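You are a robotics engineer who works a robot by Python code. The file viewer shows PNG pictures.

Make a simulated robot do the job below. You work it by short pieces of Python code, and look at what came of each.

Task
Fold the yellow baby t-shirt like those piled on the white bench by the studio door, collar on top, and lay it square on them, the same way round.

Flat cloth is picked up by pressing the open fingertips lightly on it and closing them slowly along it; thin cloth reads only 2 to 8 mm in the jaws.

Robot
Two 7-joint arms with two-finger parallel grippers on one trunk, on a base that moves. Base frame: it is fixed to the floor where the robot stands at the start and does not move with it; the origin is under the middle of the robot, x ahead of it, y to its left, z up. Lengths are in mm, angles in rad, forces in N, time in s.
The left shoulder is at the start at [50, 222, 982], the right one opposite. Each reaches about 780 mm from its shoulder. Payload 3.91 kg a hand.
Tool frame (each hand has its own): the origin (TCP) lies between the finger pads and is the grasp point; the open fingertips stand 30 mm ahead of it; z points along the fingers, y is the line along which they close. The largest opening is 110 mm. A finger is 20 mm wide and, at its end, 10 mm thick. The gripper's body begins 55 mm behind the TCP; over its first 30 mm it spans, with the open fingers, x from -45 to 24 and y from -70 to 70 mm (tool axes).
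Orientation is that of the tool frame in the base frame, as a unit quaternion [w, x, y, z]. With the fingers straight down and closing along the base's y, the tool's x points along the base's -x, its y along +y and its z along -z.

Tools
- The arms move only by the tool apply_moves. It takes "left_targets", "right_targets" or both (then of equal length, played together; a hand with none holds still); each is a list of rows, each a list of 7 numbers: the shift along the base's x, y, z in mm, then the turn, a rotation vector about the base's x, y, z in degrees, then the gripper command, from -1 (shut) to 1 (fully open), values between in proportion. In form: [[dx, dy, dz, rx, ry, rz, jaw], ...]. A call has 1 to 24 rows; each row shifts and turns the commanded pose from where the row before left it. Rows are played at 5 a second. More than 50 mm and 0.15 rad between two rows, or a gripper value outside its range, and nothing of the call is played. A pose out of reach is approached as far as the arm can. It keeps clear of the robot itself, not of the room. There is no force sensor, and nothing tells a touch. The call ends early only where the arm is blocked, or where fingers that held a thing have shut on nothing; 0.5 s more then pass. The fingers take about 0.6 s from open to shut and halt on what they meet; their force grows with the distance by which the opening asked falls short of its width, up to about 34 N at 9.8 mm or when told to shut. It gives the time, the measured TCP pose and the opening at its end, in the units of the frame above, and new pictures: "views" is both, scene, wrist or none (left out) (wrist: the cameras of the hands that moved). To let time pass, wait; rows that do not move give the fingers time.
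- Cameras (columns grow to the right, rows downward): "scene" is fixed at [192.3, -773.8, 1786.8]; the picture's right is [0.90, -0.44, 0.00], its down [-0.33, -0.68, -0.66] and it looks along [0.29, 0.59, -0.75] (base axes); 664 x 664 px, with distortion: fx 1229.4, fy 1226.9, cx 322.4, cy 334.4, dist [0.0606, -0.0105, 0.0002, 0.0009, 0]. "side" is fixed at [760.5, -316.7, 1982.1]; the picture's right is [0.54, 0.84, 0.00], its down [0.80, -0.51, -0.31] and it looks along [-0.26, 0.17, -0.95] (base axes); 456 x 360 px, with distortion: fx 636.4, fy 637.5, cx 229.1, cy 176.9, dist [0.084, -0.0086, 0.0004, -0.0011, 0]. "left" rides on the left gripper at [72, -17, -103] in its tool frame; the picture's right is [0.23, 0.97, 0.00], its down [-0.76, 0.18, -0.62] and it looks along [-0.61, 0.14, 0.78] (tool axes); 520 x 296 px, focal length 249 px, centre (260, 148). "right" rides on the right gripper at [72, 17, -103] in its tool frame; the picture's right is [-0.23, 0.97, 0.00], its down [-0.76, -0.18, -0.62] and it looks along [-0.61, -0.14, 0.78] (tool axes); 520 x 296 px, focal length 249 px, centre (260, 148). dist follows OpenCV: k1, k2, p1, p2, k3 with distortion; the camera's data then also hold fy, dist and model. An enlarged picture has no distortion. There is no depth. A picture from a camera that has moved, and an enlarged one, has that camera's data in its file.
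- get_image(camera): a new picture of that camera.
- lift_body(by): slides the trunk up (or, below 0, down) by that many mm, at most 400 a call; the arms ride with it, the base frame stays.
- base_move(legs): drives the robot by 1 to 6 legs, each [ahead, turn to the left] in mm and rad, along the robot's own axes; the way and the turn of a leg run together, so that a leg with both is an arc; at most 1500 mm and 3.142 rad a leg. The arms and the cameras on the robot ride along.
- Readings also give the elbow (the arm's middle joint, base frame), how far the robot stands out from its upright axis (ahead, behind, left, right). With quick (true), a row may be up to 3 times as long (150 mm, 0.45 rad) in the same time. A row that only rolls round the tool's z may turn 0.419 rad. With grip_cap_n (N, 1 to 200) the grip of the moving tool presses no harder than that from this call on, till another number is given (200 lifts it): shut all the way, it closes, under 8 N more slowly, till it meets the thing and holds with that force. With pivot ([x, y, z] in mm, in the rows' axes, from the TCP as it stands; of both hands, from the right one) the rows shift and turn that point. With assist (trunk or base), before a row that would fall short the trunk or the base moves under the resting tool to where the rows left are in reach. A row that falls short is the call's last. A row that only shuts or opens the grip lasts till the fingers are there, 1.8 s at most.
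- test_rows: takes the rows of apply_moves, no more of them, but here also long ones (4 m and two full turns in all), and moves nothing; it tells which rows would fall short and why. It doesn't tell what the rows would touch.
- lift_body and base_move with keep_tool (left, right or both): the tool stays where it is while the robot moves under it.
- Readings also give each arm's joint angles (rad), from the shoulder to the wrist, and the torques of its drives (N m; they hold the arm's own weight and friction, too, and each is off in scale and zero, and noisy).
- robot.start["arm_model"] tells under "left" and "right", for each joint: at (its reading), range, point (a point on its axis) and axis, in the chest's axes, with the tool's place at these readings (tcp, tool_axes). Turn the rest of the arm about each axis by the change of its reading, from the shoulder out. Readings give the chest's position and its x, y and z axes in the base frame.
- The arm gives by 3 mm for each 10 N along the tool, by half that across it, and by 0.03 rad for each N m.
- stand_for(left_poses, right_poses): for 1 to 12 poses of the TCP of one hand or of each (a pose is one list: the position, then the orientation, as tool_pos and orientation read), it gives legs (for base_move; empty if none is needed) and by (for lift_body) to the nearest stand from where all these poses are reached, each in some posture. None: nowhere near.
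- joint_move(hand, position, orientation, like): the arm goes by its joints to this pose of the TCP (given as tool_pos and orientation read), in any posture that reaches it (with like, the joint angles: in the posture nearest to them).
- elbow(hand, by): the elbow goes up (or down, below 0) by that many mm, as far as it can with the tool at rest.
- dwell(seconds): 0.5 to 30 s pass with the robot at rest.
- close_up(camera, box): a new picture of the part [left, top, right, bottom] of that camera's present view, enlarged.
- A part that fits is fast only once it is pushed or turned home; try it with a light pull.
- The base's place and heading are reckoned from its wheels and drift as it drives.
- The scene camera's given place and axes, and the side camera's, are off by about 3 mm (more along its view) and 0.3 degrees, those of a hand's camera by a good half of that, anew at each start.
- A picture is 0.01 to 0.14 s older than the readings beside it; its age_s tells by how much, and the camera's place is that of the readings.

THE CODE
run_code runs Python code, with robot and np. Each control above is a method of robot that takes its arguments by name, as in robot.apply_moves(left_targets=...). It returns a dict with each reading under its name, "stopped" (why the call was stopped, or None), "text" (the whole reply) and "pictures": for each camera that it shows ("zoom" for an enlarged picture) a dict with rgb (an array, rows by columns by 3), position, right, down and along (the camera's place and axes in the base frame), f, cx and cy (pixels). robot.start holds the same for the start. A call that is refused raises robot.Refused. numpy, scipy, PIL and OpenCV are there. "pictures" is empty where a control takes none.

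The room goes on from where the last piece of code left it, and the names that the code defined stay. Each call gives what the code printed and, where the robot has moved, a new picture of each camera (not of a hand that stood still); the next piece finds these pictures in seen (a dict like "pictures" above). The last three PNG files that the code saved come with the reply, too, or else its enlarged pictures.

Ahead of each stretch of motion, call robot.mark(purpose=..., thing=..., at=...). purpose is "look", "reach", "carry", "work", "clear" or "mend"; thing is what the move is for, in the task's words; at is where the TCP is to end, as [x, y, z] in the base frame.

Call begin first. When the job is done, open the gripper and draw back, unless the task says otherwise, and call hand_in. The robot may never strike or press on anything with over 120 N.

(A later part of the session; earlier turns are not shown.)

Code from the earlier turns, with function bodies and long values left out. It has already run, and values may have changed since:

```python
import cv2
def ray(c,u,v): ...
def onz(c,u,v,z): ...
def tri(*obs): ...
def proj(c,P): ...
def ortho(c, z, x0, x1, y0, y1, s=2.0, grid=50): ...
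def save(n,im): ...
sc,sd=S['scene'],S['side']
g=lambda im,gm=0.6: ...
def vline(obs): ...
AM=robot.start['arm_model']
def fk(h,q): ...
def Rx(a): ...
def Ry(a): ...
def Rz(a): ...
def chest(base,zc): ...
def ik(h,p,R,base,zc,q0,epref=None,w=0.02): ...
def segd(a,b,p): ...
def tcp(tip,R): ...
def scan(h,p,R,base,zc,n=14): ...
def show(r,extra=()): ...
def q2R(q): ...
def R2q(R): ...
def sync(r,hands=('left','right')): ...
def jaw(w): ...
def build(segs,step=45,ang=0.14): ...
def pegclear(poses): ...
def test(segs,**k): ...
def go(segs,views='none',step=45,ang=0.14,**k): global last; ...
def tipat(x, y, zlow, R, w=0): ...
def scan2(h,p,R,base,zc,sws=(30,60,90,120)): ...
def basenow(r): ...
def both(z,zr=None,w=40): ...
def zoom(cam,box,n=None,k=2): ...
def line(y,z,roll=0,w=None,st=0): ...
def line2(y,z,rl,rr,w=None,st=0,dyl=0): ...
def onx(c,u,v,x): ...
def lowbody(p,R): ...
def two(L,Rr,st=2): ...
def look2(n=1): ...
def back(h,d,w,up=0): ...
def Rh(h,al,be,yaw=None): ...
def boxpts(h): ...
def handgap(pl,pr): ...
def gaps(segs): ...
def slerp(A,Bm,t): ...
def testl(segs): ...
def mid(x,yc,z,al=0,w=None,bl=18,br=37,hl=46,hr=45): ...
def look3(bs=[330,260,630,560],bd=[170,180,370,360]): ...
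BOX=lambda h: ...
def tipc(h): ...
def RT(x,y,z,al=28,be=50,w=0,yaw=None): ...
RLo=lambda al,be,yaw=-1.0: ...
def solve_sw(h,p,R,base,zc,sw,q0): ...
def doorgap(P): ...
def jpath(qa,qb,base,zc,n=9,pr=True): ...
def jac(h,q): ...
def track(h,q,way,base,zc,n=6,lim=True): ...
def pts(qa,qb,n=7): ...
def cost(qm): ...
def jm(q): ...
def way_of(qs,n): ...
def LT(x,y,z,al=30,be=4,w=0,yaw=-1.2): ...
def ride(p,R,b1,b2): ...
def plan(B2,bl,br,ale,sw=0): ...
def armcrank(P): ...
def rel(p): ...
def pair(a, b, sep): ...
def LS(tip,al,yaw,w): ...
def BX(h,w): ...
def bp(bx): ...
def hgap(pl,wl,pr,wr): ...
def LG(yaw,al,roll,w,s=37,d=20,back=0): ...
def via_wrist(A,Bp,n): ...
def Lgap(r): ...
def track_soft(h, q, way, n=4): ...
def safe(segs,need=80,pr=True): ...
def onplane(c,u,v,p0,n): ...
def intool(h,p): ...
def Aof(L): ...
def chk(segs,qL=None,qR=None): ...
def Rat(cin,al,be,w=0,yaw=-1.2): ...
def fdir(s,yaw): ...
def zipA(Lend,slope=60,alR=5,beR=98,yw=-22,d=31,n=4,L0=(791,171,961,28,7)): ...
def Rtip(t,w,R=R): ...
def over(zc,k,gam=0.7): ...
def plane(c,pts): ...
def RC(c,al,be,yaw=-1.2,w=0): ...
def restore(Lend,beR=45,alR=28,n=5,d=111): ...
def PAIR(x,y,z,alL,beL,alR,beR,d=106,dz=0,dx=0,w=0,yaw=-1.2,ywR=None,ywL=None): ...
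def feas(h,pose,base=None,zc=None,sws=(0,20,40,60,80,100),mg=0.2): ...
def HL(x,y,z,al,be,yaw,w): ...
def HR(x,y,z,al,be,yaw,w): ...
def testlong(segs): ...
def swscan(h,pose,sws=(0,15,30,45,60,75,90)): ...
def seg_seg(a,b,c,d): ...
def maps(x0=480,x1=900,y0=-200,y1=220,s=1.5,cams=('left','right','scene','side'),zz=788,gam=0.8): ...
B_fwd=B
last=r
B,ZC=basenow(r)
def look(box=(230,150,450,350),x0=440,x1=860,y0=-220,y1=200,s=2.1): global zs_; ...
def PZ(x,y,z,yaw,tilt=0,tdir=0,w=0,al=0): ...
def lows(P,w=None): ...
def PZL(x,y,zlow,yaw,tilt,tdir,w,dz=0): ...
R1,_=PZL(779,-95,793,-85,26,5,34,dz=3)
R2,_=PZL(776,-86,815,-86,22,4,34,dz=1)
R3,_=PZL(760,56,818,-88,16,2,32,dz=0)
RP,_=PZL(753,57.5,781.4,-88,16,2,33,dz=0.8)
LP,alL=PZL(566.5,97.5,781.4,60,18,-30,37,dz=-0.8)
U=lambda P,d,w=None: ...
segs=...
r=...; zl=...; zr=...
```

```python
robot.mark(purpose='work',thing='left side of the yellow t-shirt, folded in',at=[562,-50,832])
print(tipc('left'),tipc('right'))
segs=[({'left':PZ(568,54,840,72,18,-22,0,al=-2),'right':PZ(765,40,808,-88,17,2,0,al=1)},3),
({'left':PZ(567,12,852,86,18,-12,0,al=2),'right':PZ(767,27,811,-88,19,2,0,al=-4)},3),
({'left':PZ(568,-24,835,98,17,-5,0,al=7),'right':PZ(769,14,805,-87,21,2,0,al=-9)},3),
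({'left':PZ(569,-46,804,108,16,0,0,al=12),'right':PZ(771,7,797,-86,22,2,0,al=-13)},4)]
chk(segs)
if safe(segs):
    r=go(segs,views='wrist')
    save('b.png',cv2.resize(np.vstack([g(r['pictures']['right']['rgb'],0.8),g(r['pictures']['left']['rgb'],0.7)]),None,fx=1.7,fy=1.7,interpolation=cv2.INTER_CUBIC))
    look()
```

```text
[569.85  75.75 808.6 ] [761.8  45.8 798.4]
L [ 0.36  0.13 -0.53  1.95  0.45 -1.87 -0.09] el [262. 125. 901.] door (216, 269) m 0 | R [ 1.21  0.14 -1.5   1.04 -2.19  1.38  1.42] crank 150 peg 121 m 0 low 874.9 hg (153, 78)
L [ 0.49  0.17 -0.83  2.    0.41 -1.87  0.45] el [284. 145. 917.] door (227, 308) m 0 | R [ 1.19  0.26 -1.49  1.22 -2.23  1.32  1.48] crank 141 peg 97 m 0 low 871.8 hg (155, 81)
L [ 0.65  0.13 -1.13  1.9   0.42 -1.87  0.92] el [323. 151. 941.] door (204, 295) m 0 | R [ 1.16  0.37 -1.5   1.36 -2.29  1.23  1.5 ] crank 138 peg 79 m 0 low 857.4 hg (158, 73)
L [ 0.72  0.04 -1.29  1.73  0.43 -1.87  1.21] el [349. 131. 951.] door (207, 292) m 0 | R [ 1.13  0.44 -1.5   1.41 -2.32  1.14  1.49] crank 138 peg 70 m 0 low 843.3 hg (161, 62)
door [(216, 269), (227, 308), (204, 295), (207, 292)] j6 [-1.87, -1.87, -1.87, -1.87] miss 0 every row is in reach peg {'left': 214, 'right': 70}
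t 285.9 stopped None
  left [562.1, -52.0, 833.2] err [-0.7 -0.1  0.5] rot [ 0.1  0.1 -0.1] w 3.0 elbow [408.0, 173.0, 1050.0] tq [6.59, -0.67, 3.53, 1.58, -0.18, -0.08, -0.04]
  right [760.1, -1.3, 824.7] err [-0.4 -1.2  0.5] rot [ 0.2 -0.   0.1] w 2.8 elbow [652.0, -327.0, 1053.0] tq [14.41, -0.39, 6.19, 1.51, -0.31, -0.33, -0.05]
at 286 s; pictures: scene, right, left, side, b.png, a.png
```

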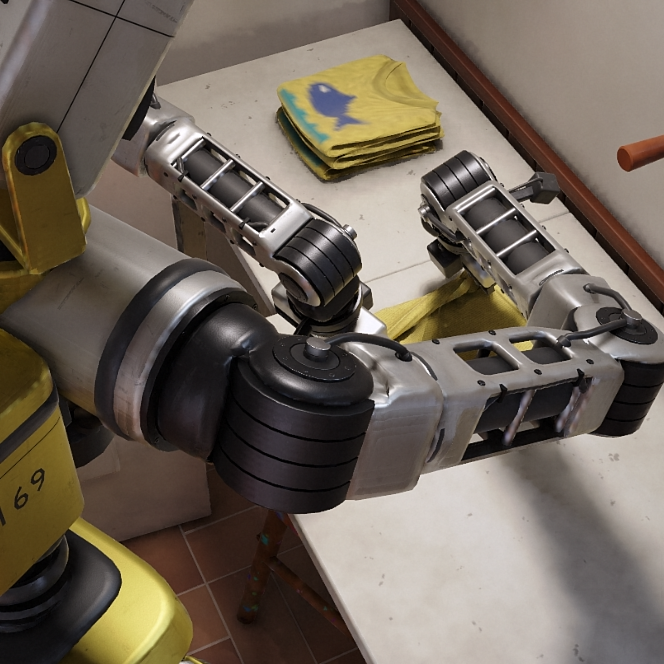

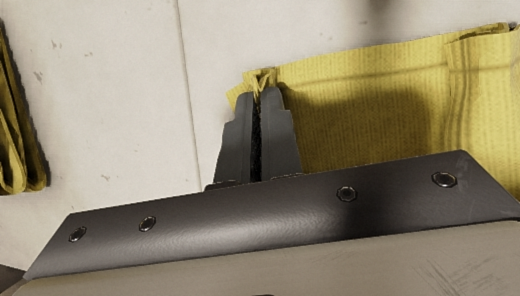

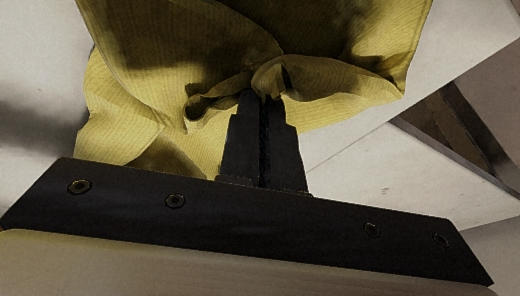

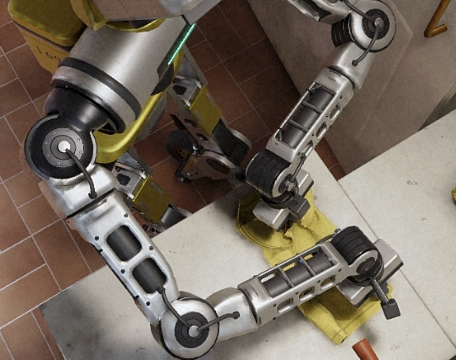

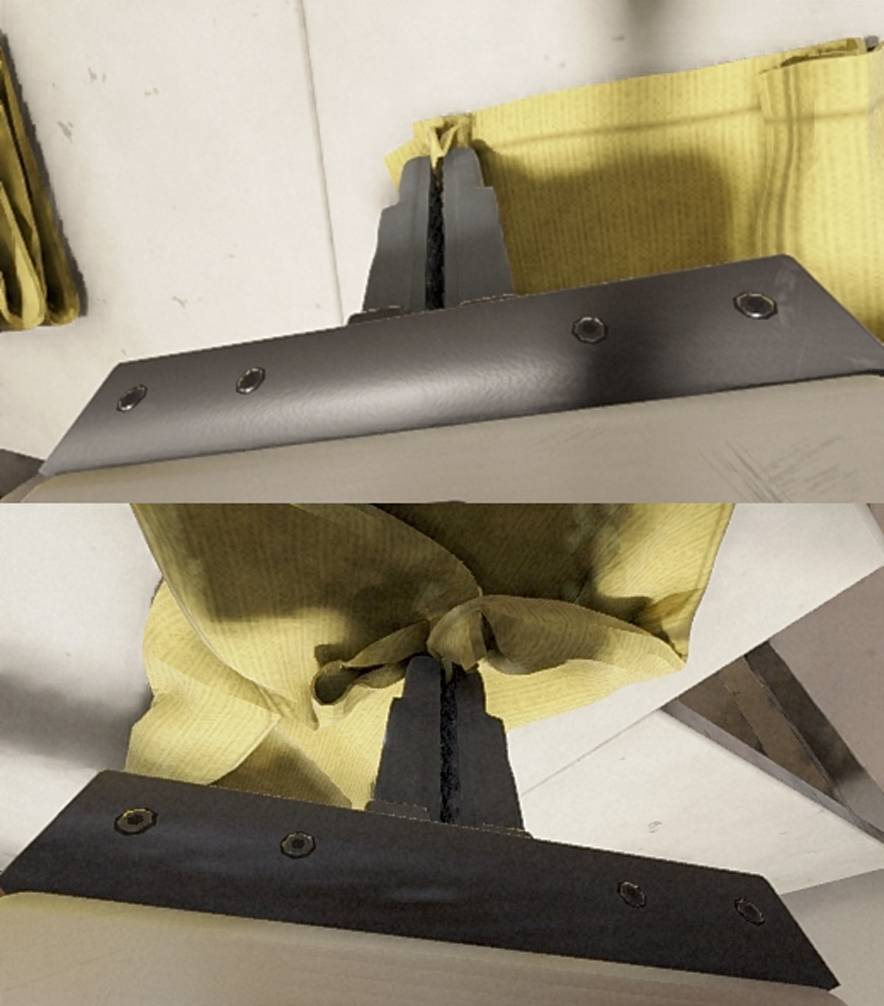

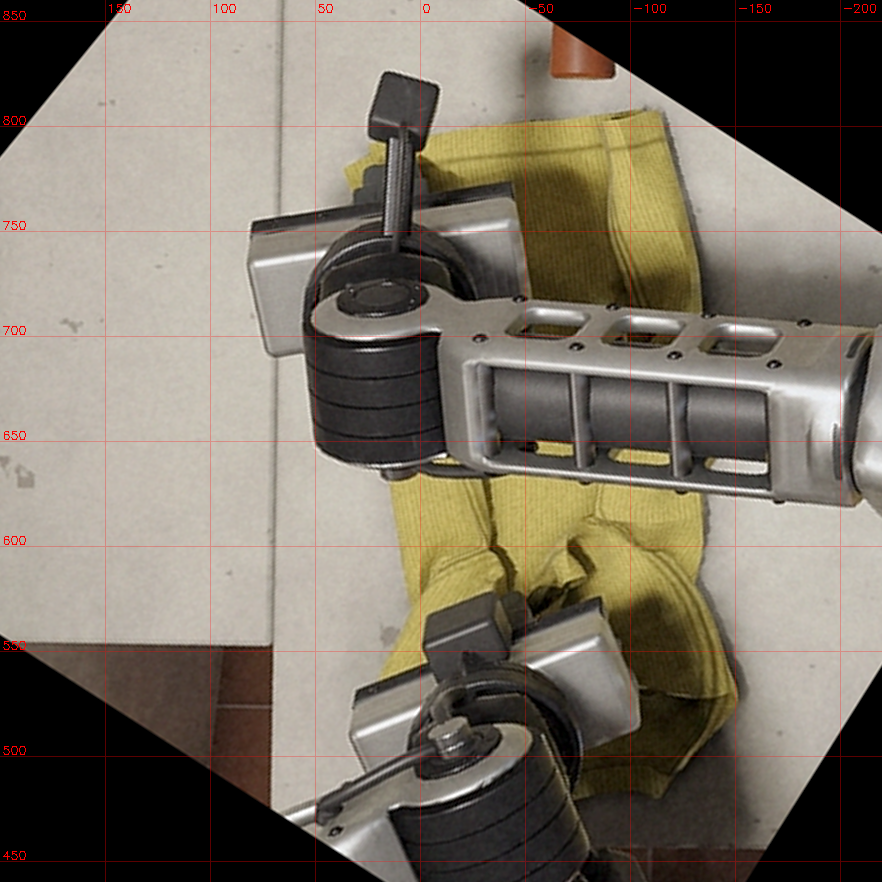

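```python
pl=r['pictures']['left'];pr=r['pictures']['right']
save('c.png',g(ortho(pl,790,460,660,-160,70,s=4,grid=20),0.7))
zr=zoom('right',[180,20,400,145]);save('b.png',g(ortho(zr,785,720,820,-40,60,s=6,grid=20),0.9))
z=zoom('scene',[350,240,510,360],'a.png',k=1.4)
```

```text
at 286 s; pictures: c.png, b.png, a.png
```

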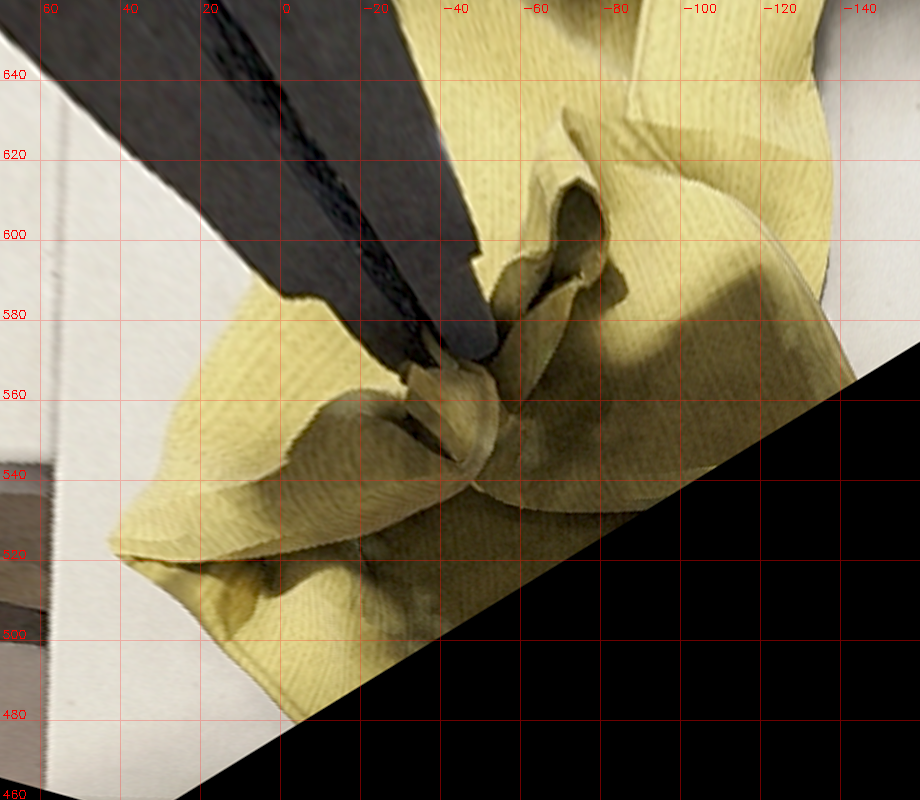

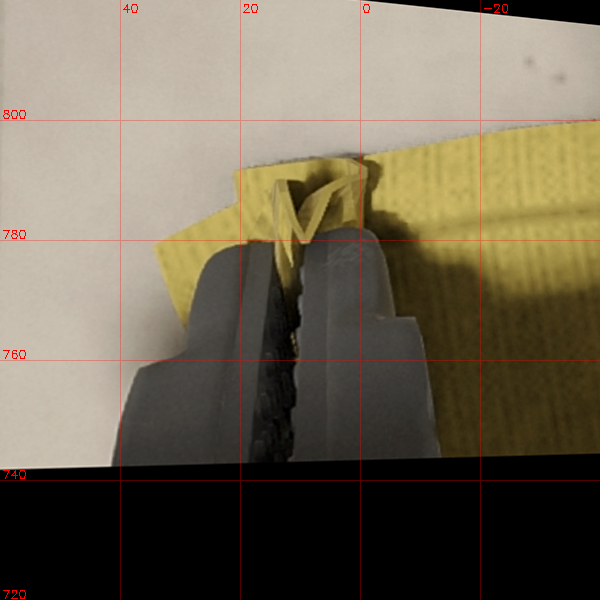

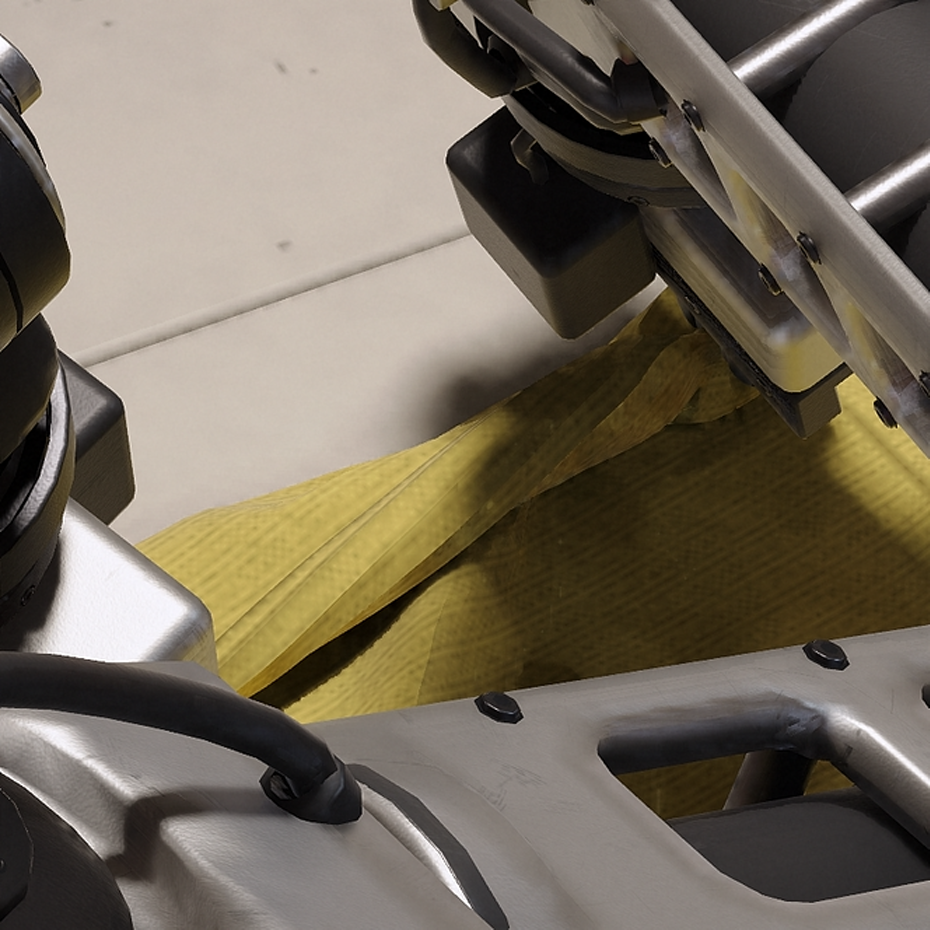

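```python
segs=[({'left':PZ(566,-55,804,110,16,0,0,al=14),'right':PZ(773,-8,797,-86,22,2,0,al=-17)},3),
({'left':PZ(566,-58,804,110,16,0,18,al=14),'right':PZ(773,-12,797,-86,22,2,18,al=-15)},3),
({'left':PZ(568,-78,806,108,16,0,20,al=8),'right':PZ(774,-36,796,-86,22,2,22,al=-6)},4),
({'left':PZ(566,-84,836,104,16,0,22,al=4),'right':PZ(772,-46,822,-86,22,2,26,al=0)},3),
({'left':PZ(530,10,880,92,16,-10,26,al=0),'right':PZ(740,-130,870,-70,24,10,30,al=-4)},5)]
chk(segs);print(safe(segs))
```

```text
L [ 1.15  0.02 -1.72  1.7   0.88 -1.64  1.62] el [ 414.  159. 1048.] door (158, 231) m 0 | R [ 1.1   0.53 -1.48  1.49 -2.33  1.06  1.47] crank 133 peg 63 m 0 low 837.5 hg (164, 63)
L [ 1.15  0.01 -1.72  1.7   0.88 -1.64  1.62] el [ 415.  157. 1048.] door (161, 232) m 0 | R [ 1.11  0.52 -1.49  1.49 -2.33  1.1   1.48] crank 134 peg 63 m 0 low 840.4 hg (162, 63)
L [ 1.14  0.03 -1.7   1.74  0.86 -1.57  1.6 ] el [ 412.  160. 1045.] door (158, 231) m 0 | R [ 1.14  0.5  -1.52  1.48 -2.32  1.25  1.51] crank 135 peg 66 m 0 low 851.7 hg (161, 68)
L [ 1.18  0.07 -1.66  1.83  0.9  -1.56  1.55] el [ 412.  173. 1057.] door (146, 221) m 0 | R [ 1.2   0.47 -1.52  1.5  -2.28  1.41  1.52] crank 132 peg 60 m 0 low 883.0 hg (162, 75)
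L [ 1.28  0.51 -1.59  2.15  1.04 -1.43  1.21] el [ 337.  277. 1094.] door (113, 213) m 0 | R [ 1.24  0.88 -1.53  2.   -2.25  1.36  1.32] crank 159 peg 36 m 0 low 929.4 hg (184, 115)
door [(158, 231), (161, 232), (158, 231), (146, 221), (113, 213)] j6 [-1.64, -1.64, -1.57, -1.56, -1.43] miss 0 every row is in reach peg {'left': 211, 'right': 28}
True
at 286 s; pictures: scene, side
```

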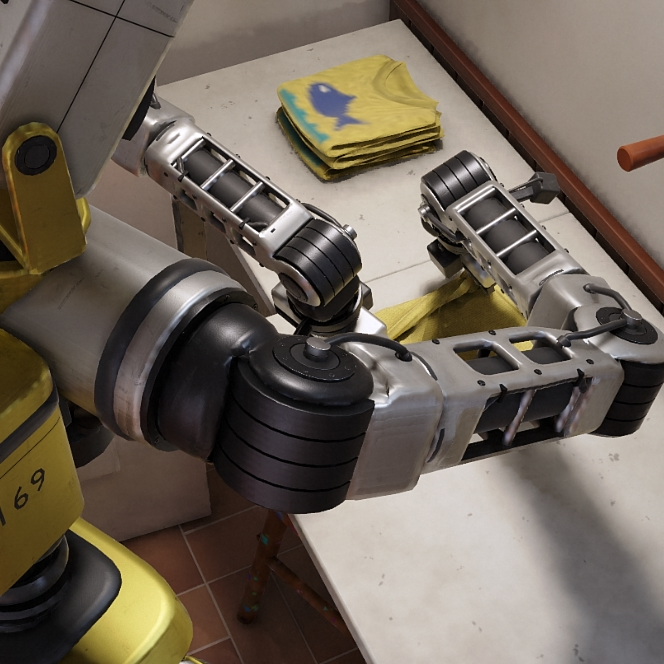

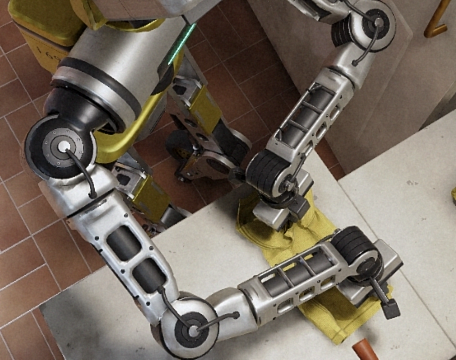

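```python
segs[-1]=({'left':PZ(548,-22,872,96,16,-8,26,al=0),'right':PZ(752,-118,858,-72,26,12,30,al=-2)},5)
chk(segs[-1:])
if safe(segs):
    r=go(segs[:1]);robot.mark(purpose='clear',thing='left side of the yellow t-shirt',at=[540,-21,900])
    r=go(segs[1:],views='wrist')
    pl=r['pictures']['left'];pr=r['pictures']['right']
    save('b.png',cv2.resize(np.vstack([g(pr['rgb'],0.8),g(pl['rgb'],0.7)]),None,fx=1.7,fy=1.7,interpolation=cv2.INTER_CUBIC))
    save('c.png',g(ortho(pl,790,440,660,-180,70,s=3.6,grid=20),0.7))
    look()
```

```text
L [ 1.26  0.37 -1.59  2.06  1.01 -1.45  1.32] el [ 366.  248. 1084.] door (102, 200) m 0 | R [ 1.23  0.82 -1.55  1.93 -2.32  1.35  1.38] crank 153 peg 34 m 0 low 913.8 hg (154, 76)
door [(158, 231), (161, 232), (158, 231), (146, 221), (103, 201)] j6 [-1.64, -1.64, -1.57, -1.56, -1.46] miss 0 every row is in reach peg {'left': 211, 'right': 30}
t 287.2 stopped None
  left [559.9, -61.5, 832.8] err [-0.5  0.3  0.1] rot [-0.   0.1  0.1] w 3.0 elbow [413.0, 160.0, 1047.0] tq [6.4, -1.99, 3.48, 1.38, -0.13, -0.27, 0.02]
  right [762.1, -18.3, 824.7] err [-0.7 -1.2  1. ] rot [-0.  -0.2  0.1] w 2.8 elbow [652.0, -355.0, 1052.0] tq [14.16, -0.27, 6.19, 1.56, -0.33, -0.28, -0.01]
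t 291.0 stopped None
  left [539.3, -21.3, 901.6] err [-0.5 -0.5  0.8] rot [-0.1 -0.   0. ] w 27.0 elbow [366.0, 248.0, 1081.0] tq [6.6, 0.1, 3.53, 1.44, -0.15, 0.12, 0.05]
  right [738.8, -123.1, 885.1] err [-0.7 -1.4  0.1] rot [-0.   0.1  0.2] w 28.8 elbow [656.0, -432.0, 1100.0] tq [12.02, 0.64, 6.57, 1.03, -0.33, -0.13, -0.05]
at 291 s; pictures: scene, right, left, side, b.png, c.png, a.png
```

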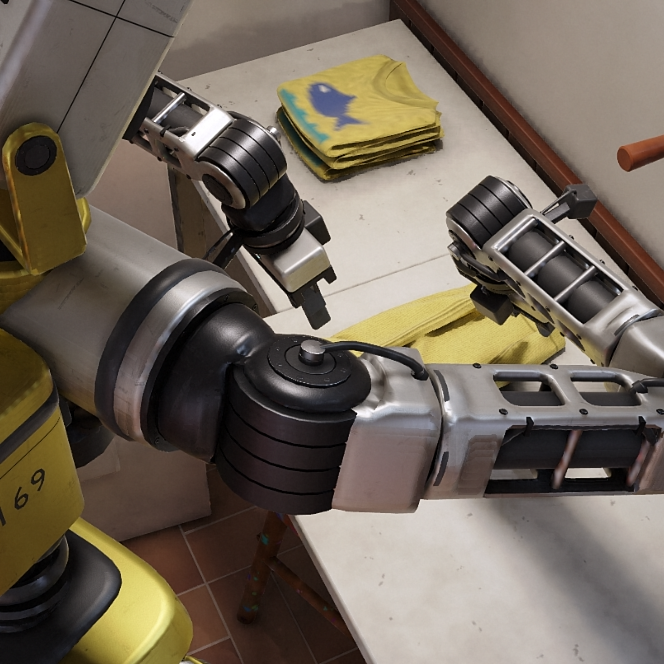

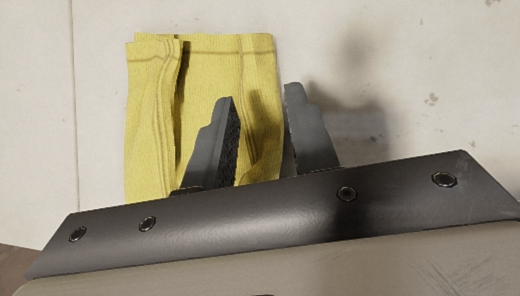

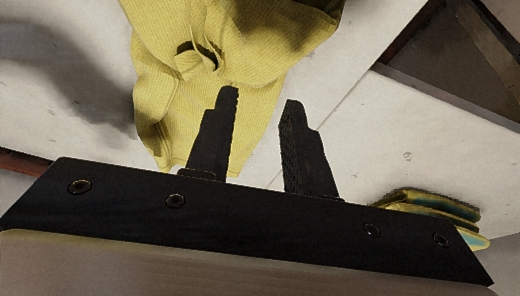

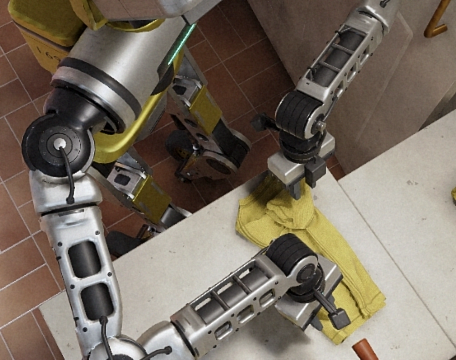

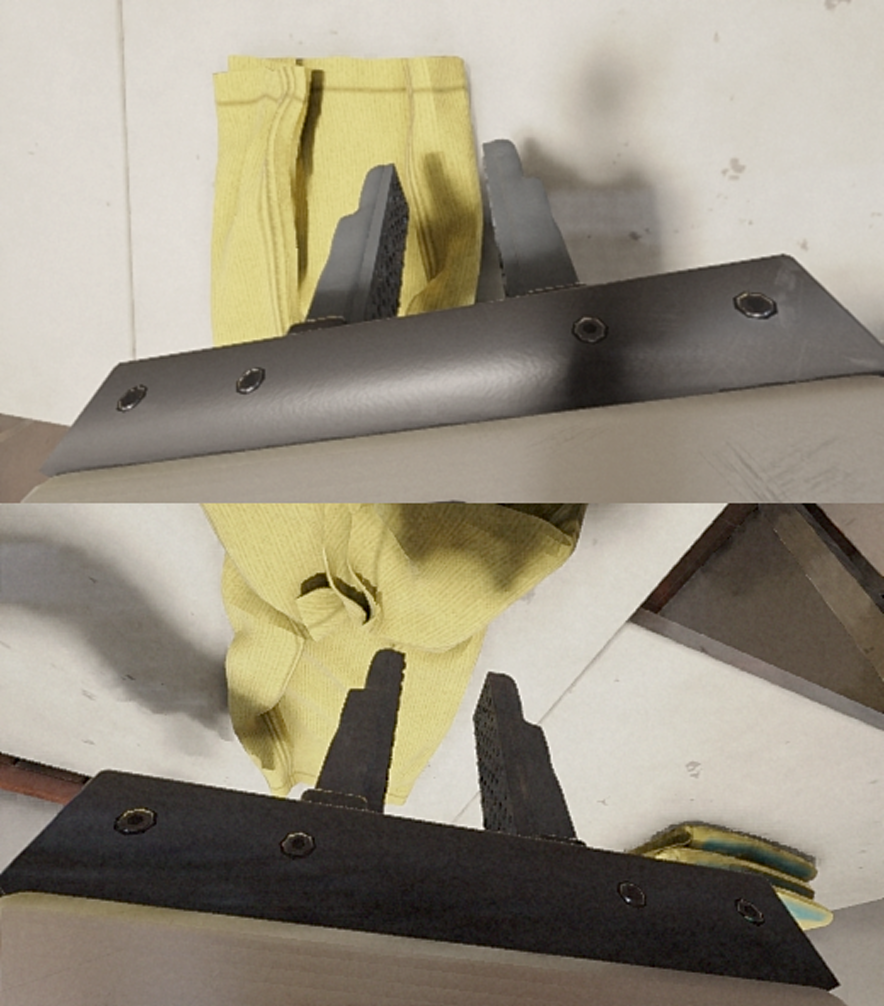

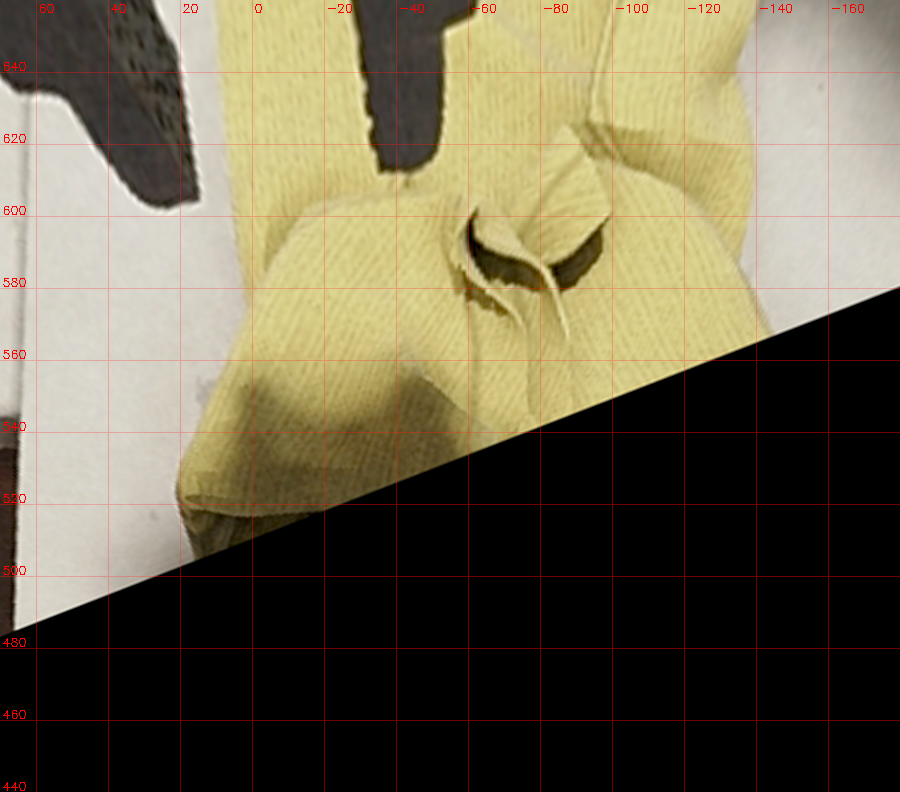

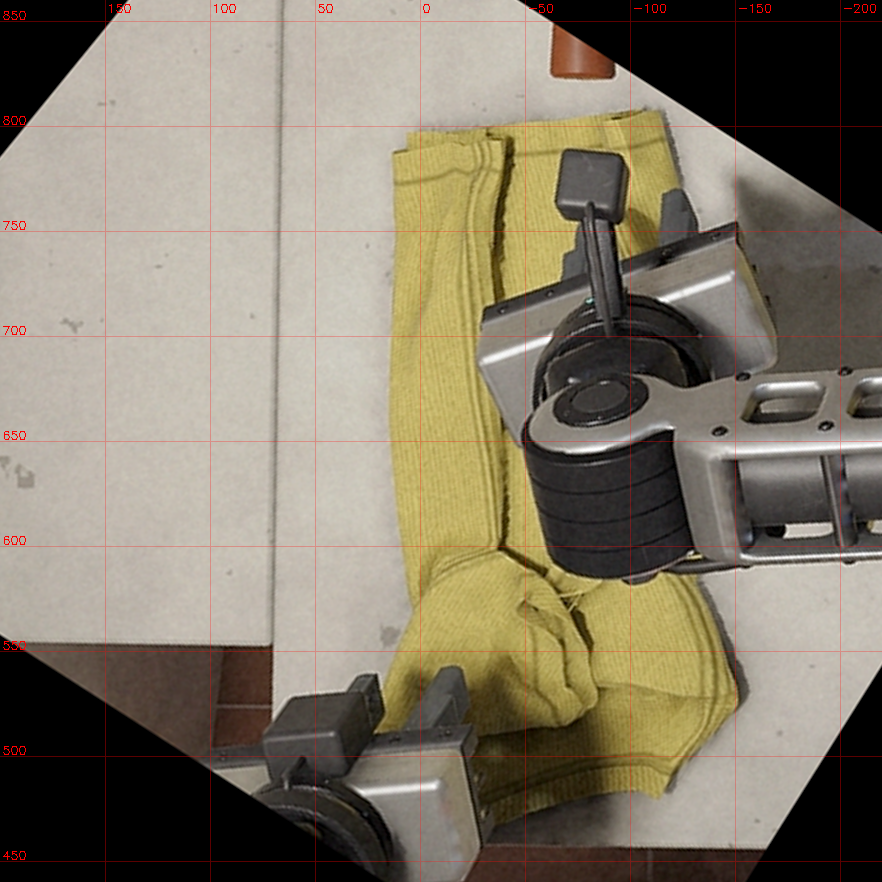

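```python
robot.mark(purpose='work',thing='left shoulder of the yellow t-shirt, drawn in',at=[505,-50,828])
LP,al=PZL(521,-24,784.3,92,12,2,28,dz=0);print(al,lows(LP))
segs=[({'left':U(LP,[0,0,22])},4),({'left':LP},4),({'left':LP},1),({'left':U(LP,[0,0,0],0)},6),({'left':U(LP,[0,0,0],0)},1),({'left':U(LP,[-6,-8,20],0)},3),({'left':U(LP,[-16,-27,17],0)},4)]
chk([segs[0],segs[1],segs[-1]])
if safe(segs):
    r=go(segs,views='wrist')
    pl=r['pictures']['left']
    save('b.png',cv2.resize(g(pl['rgb'],0.7),None,fx=2,fy=2,interpolation=cv2.INTER_CUBIC))
    save('c.png',g(ortho(pl,790,440,660,-180,70,s=3.6,grid=20),0.7))
    look()
```

```text
0.0 [[521.5, -38.0, 784.3], [520.5, -10.0, 784.3]]
L [ 1.16  0.33 -1.71  1.98  0.91 -1.42  1.26] el [ 364.  236. 1056.] door (112, 209) m 0 | R [ 1.23  0.82 -1.55  1.93 -2.32  1.35  1.38] crank 153 peg 34 m 0 low 913.8 hg (183, 85)
L [ 1.13  0.32 -1.74  1.94  0.87 -1.38  1.25] el [ 361.  232. 1046.] door (117, 213) m 0 | R [ 1.23  0.82 -1.55  1.93 -2.32  1.35  1.38] crank 153 peg 34 m 0 low 913.8 hg (188, 89)
L [ 1.13  0.26 -1.73  2.    0.87 -1.46  1.35] el [ 373.  219. 1044.] door (119, 212) m 0 | R [ 1.23  0.82 -1.55  1.93 -2.32  1.35  1.38] crank 153 peg 34 m 0 low 913.8 hg (196, 88)
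door [(112, 209), (117, 213), (117, 213), (117, 213), (117, 213), (114, 210), (119, 212)] j6 [-1.42, -1.38, -1.38, -1.38, -1.38, -1.44, -1.46] miss 0 every row is in reach peg {'left': 252}
t 297.3 stopped None
  left [506.8, -51.5, 833.1] err [-0.8 -0.6  0.6] rot [ 0.1  0.1 -0. ] w 2.0 elbow [373.0, 218.0, 1044.0] tq [6.39, -0.85, 3.83, 2.19, -0.05, -0.04, 0.0]
at 298 s; pictures: scene, left, side, b.png, c.png, a.png
```

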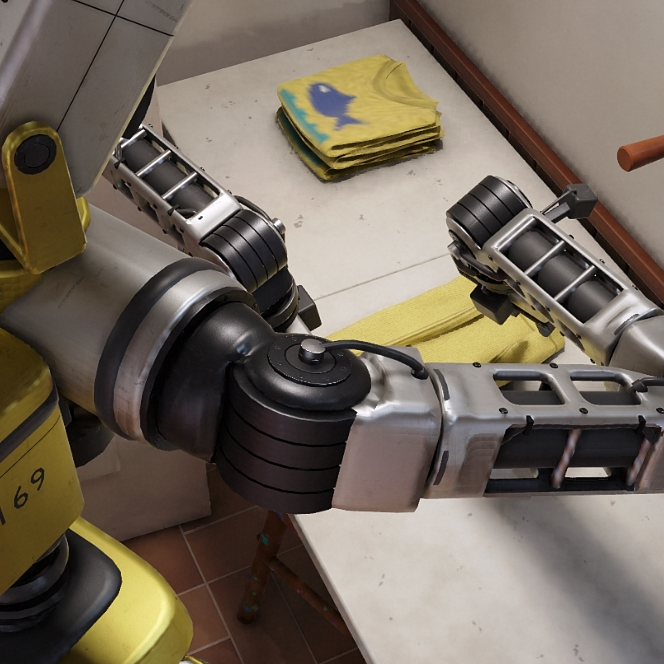

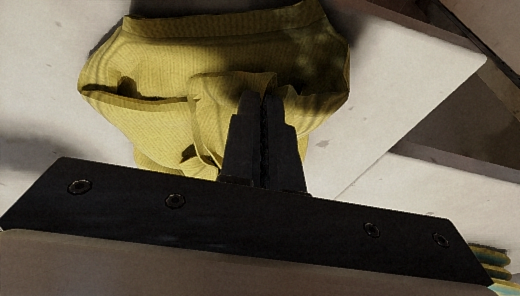

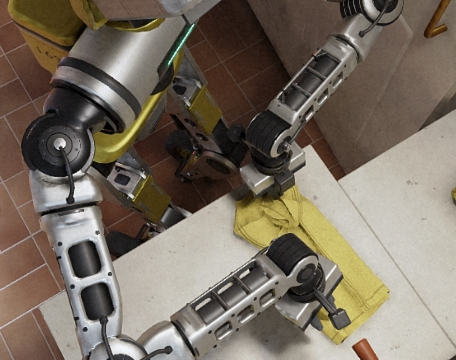

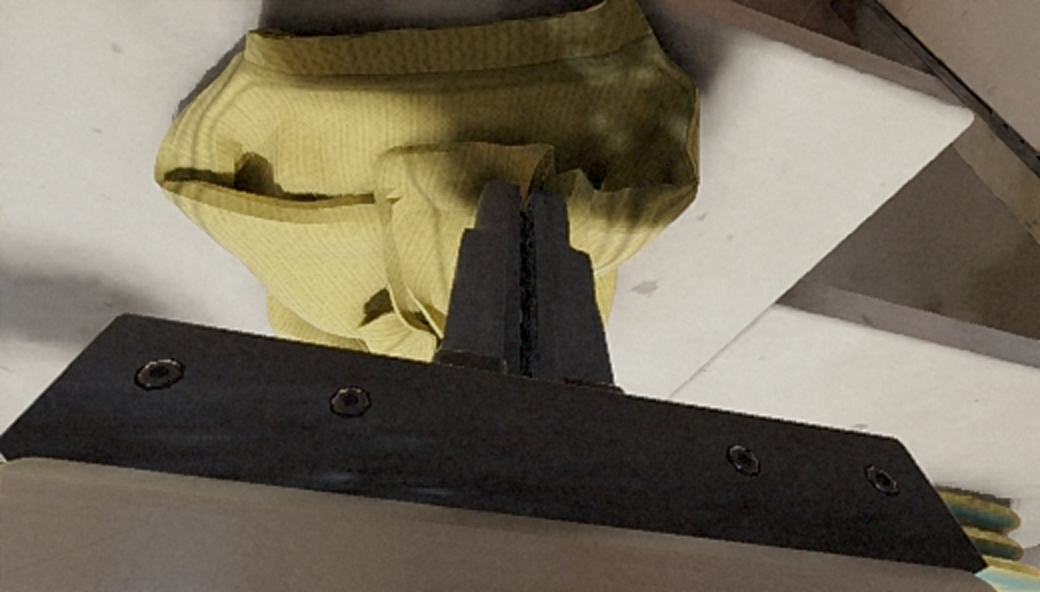

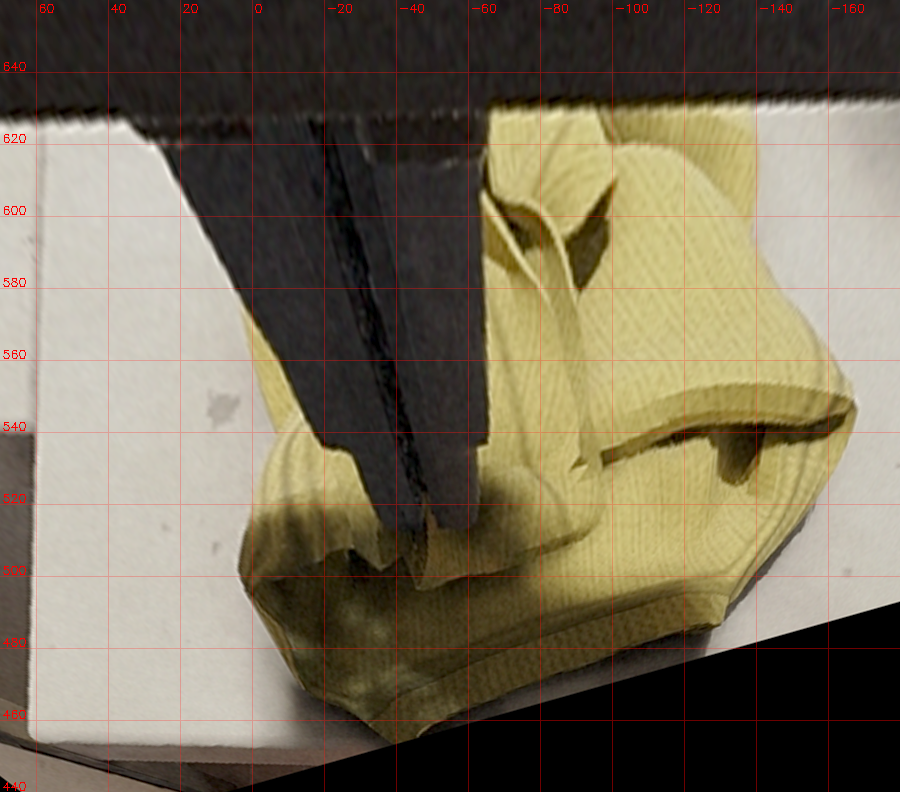

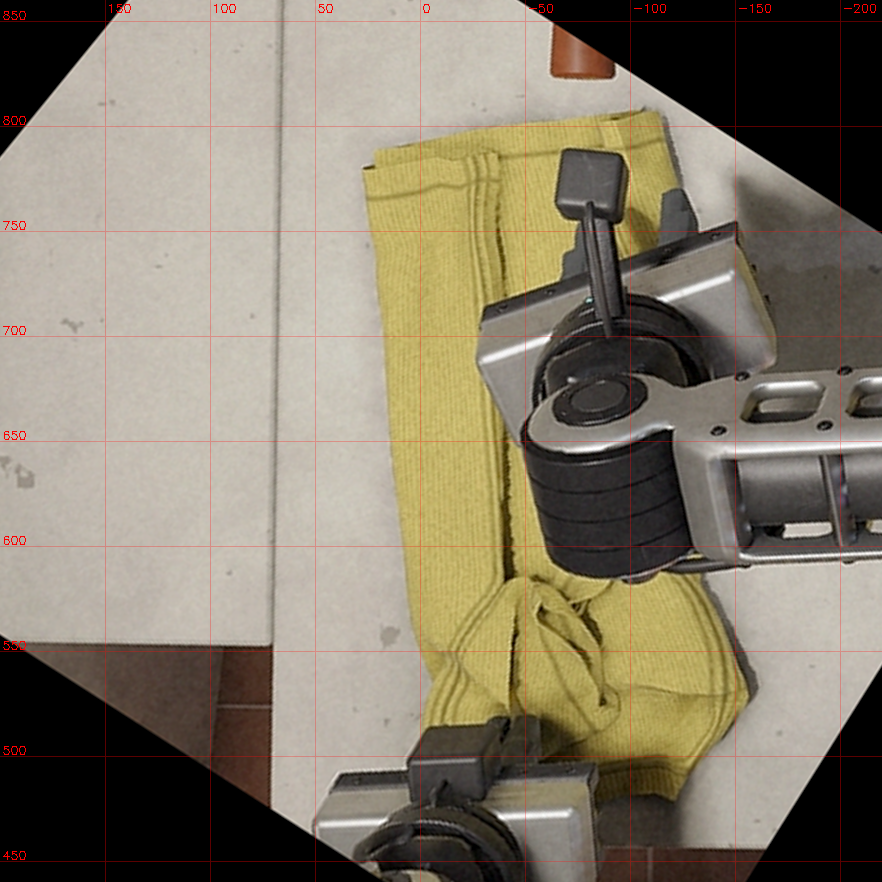

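```python
save('a.png',g(ortho(sd,779,440,900,-330,130,s=2,grid=50),0.85))
z=zoom('scene',[265,40,455,195],'b.png',k=1.5)
save('c.png',g(ortho(z,838,660,900,190,410,s=3.6,grid=20),0.9))
```

```text
at 298 s; pictures: a.png, b.png, c.png
```

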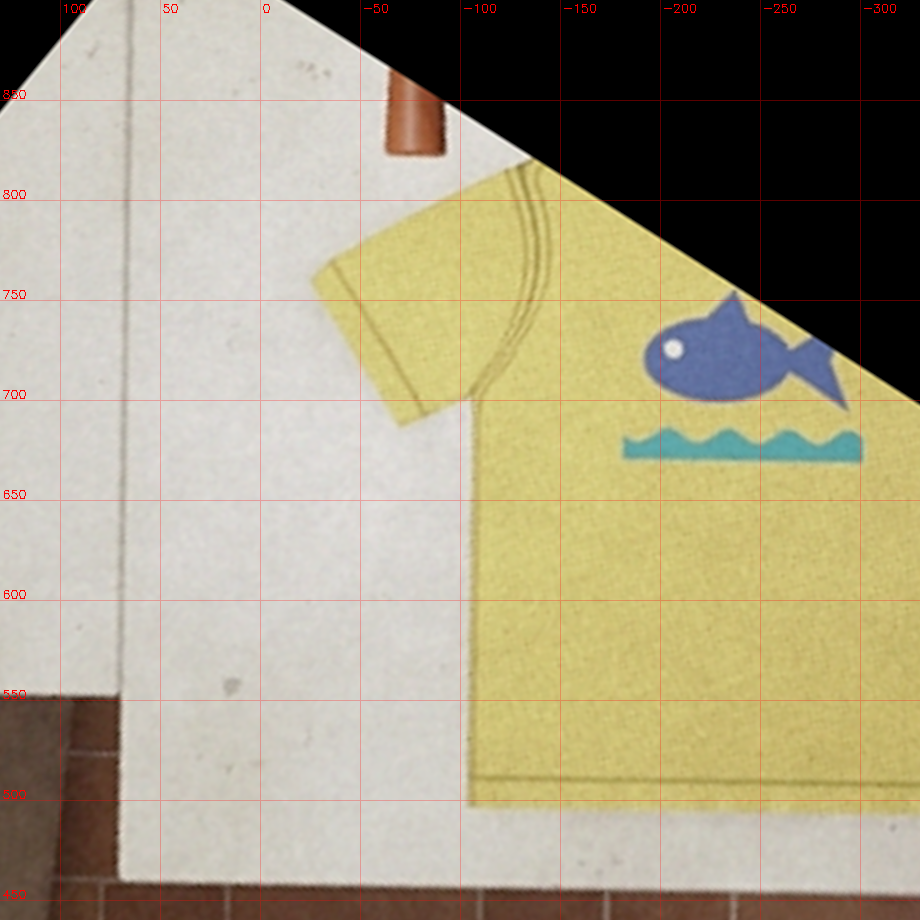

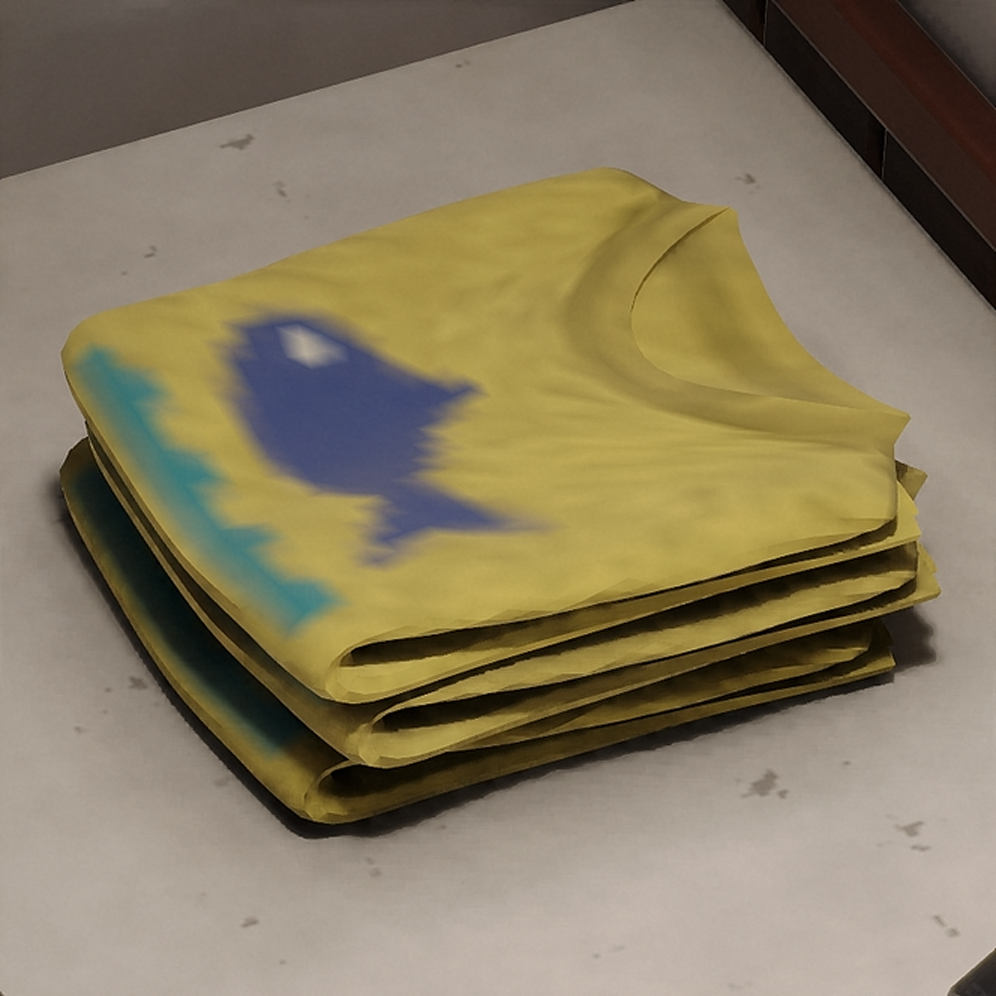

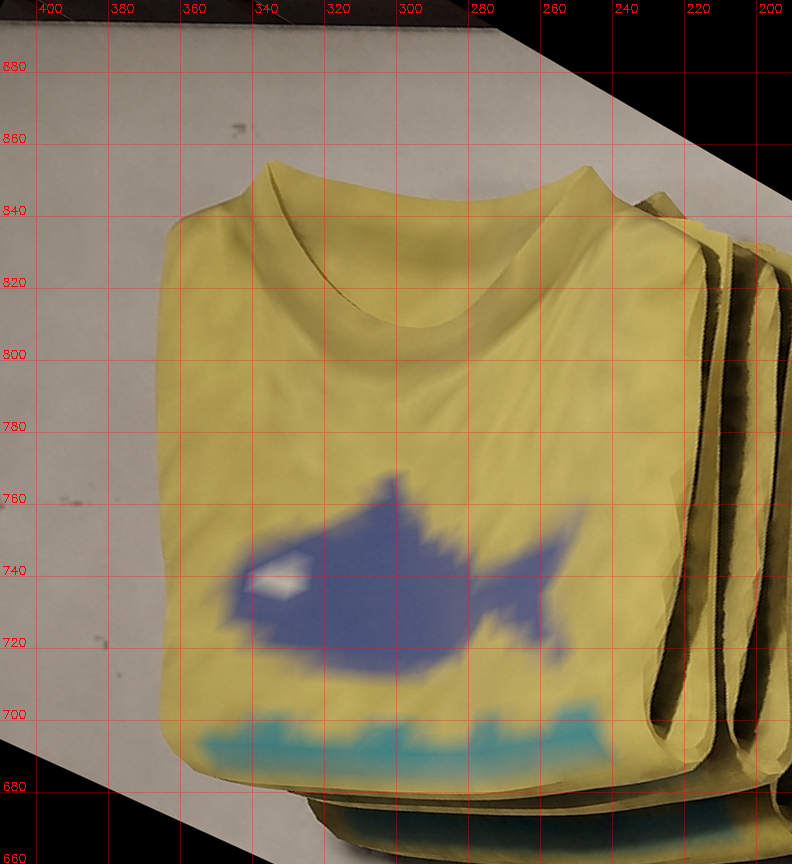

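```python
def GP(x,y,z,yaw,al,be,w=0):
    """closing axis at yaw, camera at yaw+90; al>0: fingers point toward yaw; be>0: fingers point toward yaw+90"""
    R=Rh('right',al,be,yaw);return (np.array([x,y,z],float)-30*R[:,2],R,w)
P=GP(0,0,0,0,20,30);print(P[1][:,2],P[1][:,0])
def feas(h,P,Bb,sws=(0,15,30,45,60,75,90),q0=None):
    q0=np.array(last[h+'_joint angles'] if q0 is None else q0);rg=np.array(AM[h]['range']);best=[]
    for sw in sws:
        q,err,PP,dist=solve_sw(h,P[0],P[1],Bb,ZC,sw,q0)
        m=np.minimum(q-rg[:,0],rg[:,1]-q)
        if err<0.02:q0=q
        best.append((sw,err<0.02,round(float(m.min()),2),int(m.argmin()+1),min(doorgap(PP)) if h=='left' else armcrank(PP),round(float(dist)),q.round(2)))
    return best
for b in feas('left',GP(820,352,860,180,-15,30),B_fwd):print(b)
for b in feas('right',GP(820,247,860,-30,0,50),B_fwd):print(b)
```

```text
[ 0.29619813  0.5        -0.81379768] [-0.17101007  0.8660254   0.46984631]
(0, np.False_, 0.1, 4, 52, 690, array([ 1.34,  0.17, -1.11,  0.14,  1.69, -1.25,  0.89]))
(15, np.False_, 0.1, 4, 52, 690, array([ 1.34,  0.17, -1.11,  0.14,  1.69, -1.25,  0.89]))
(30, np.False_, 0.1, 4, 52, 690, array([ 1.34,  0.17, -1.11,  0.14,  1.69, -1.25,  0.89]))
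(45, np.False_, 0.1, 4, 52, 690, array([ 1.34,  0.17, -1.11,  0.14,  1.69, -1.25,  0.89]))
(60, np.False_, 0.1, 4, 52, 690, array([ 1.34,  0.17, -1.11,  0.14,  1.69, -1.25,  0.89]))
(75, np.False_, 0.1, 4, 52, 690, array([ 1.34,  0.17, -1.11,  0.14,  1.69, -1.25,  0.89]))
(90, np.False_, 0.1, 4, 52, 690, array([ 1.34,  0.17, -1.11,  0.14,  1.68, -1.25,  0.89]))
(0, np.True_, 0.03, 5, 188, 549, array([ 0.86, -0.19, -0.65,  0.86, -2.83,  0.79,  0.08]))
(15, np.True_, 0.03, 5, 188, 549, array([ 0.86, -0.19, -0.65,  0.86, -2.83,  0.79,  0.08]))
(30, np.True_, 0.1, 5, 180, 549, array([ 0.89, -0.15, -0.77,  0.86, -2.77,  0.77,  0.16]))
(45, np.True_, 0.23, 5, 163, 549, array([ 0.98, -0.08, -1.  ,  0.86, -2.64,  0.72,  0.3 ]))
(60, np.True_, 0.35, 5, 148, 549, array([ 1.07, -0.03, -1.23,  0.86, -2.51,  0.66,  0.45]))
(75, np.True_, 0.39, 2, 137, 549, array([ 1.18, -0.01, -1.47,  0.86, -2.39,  0.59,  0.59]))
(90, np.True_, 0.39, 2, 132, 549, array([ 1.28, -0.01, -1.71,  0.86, -2.27,  0.51,  0.74]))
at 298 s; pictures: none, as the robot has not moved
```

```python
for yaw in(0,):
    P=LT(830,352,858,5,28);print(P[1].round(2))
def sh(h,Bb,zc=None):
    c,Rc=chest(Bb,ZC if zc is None else zc);return c+Rc@np.array([50,222 if h=='left' else -222,0])
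print(sh('left',B_fwd),sh('right',B_fwd),sh('left',B),sh('right',B))
def wd(h,P,Bb,zc=None): return round(float(np.linalg.norm(P[0]-190*P[1][:,2]-sh(h,Bb,zc))))
for al in(5,15,25,35):
    print(al,[(be,wd('left',GP(820,352,860,0,al,be),B_fwd)) for be in(0,15,30,45)],[(be,wd('right',GP(820,247,860,0,al,be),B_fwd)) for be in(30,45,60)])
```

```text
[[-0.02  1.    0.09]
 [ 0.88 -0.02  0.47]
 [ 0.47  0.09 -0.88]]
[ 218.37636302   69.57040465 1172.        ] [ 428.87138915 -321.36161498 1172.        ] [ 168.95101768   42.64694195 1172.        ] [ 378.95606558 -348.54850774 1172.        ]
5 [(0, 654), (15, 633), (30, 622), (45, 622)] [(30, 604), (45, 581), (60, 574)]
15 [(0, 622), (15, 601), (30, 593), (45, 598)] [(30, 586), (45, 565), (60, 563)]
25 [(0, 593), (15, 572), (30, 566), (45, 577)] [(30, 571), (45, 553), (60, 554)]
35 [(0, 568), (15, 548), (30, 544), (45, 559)] [(30, 560), (45, 544), (60, 547)]
at 298 s; pictures: none, as the robot has not moved
```

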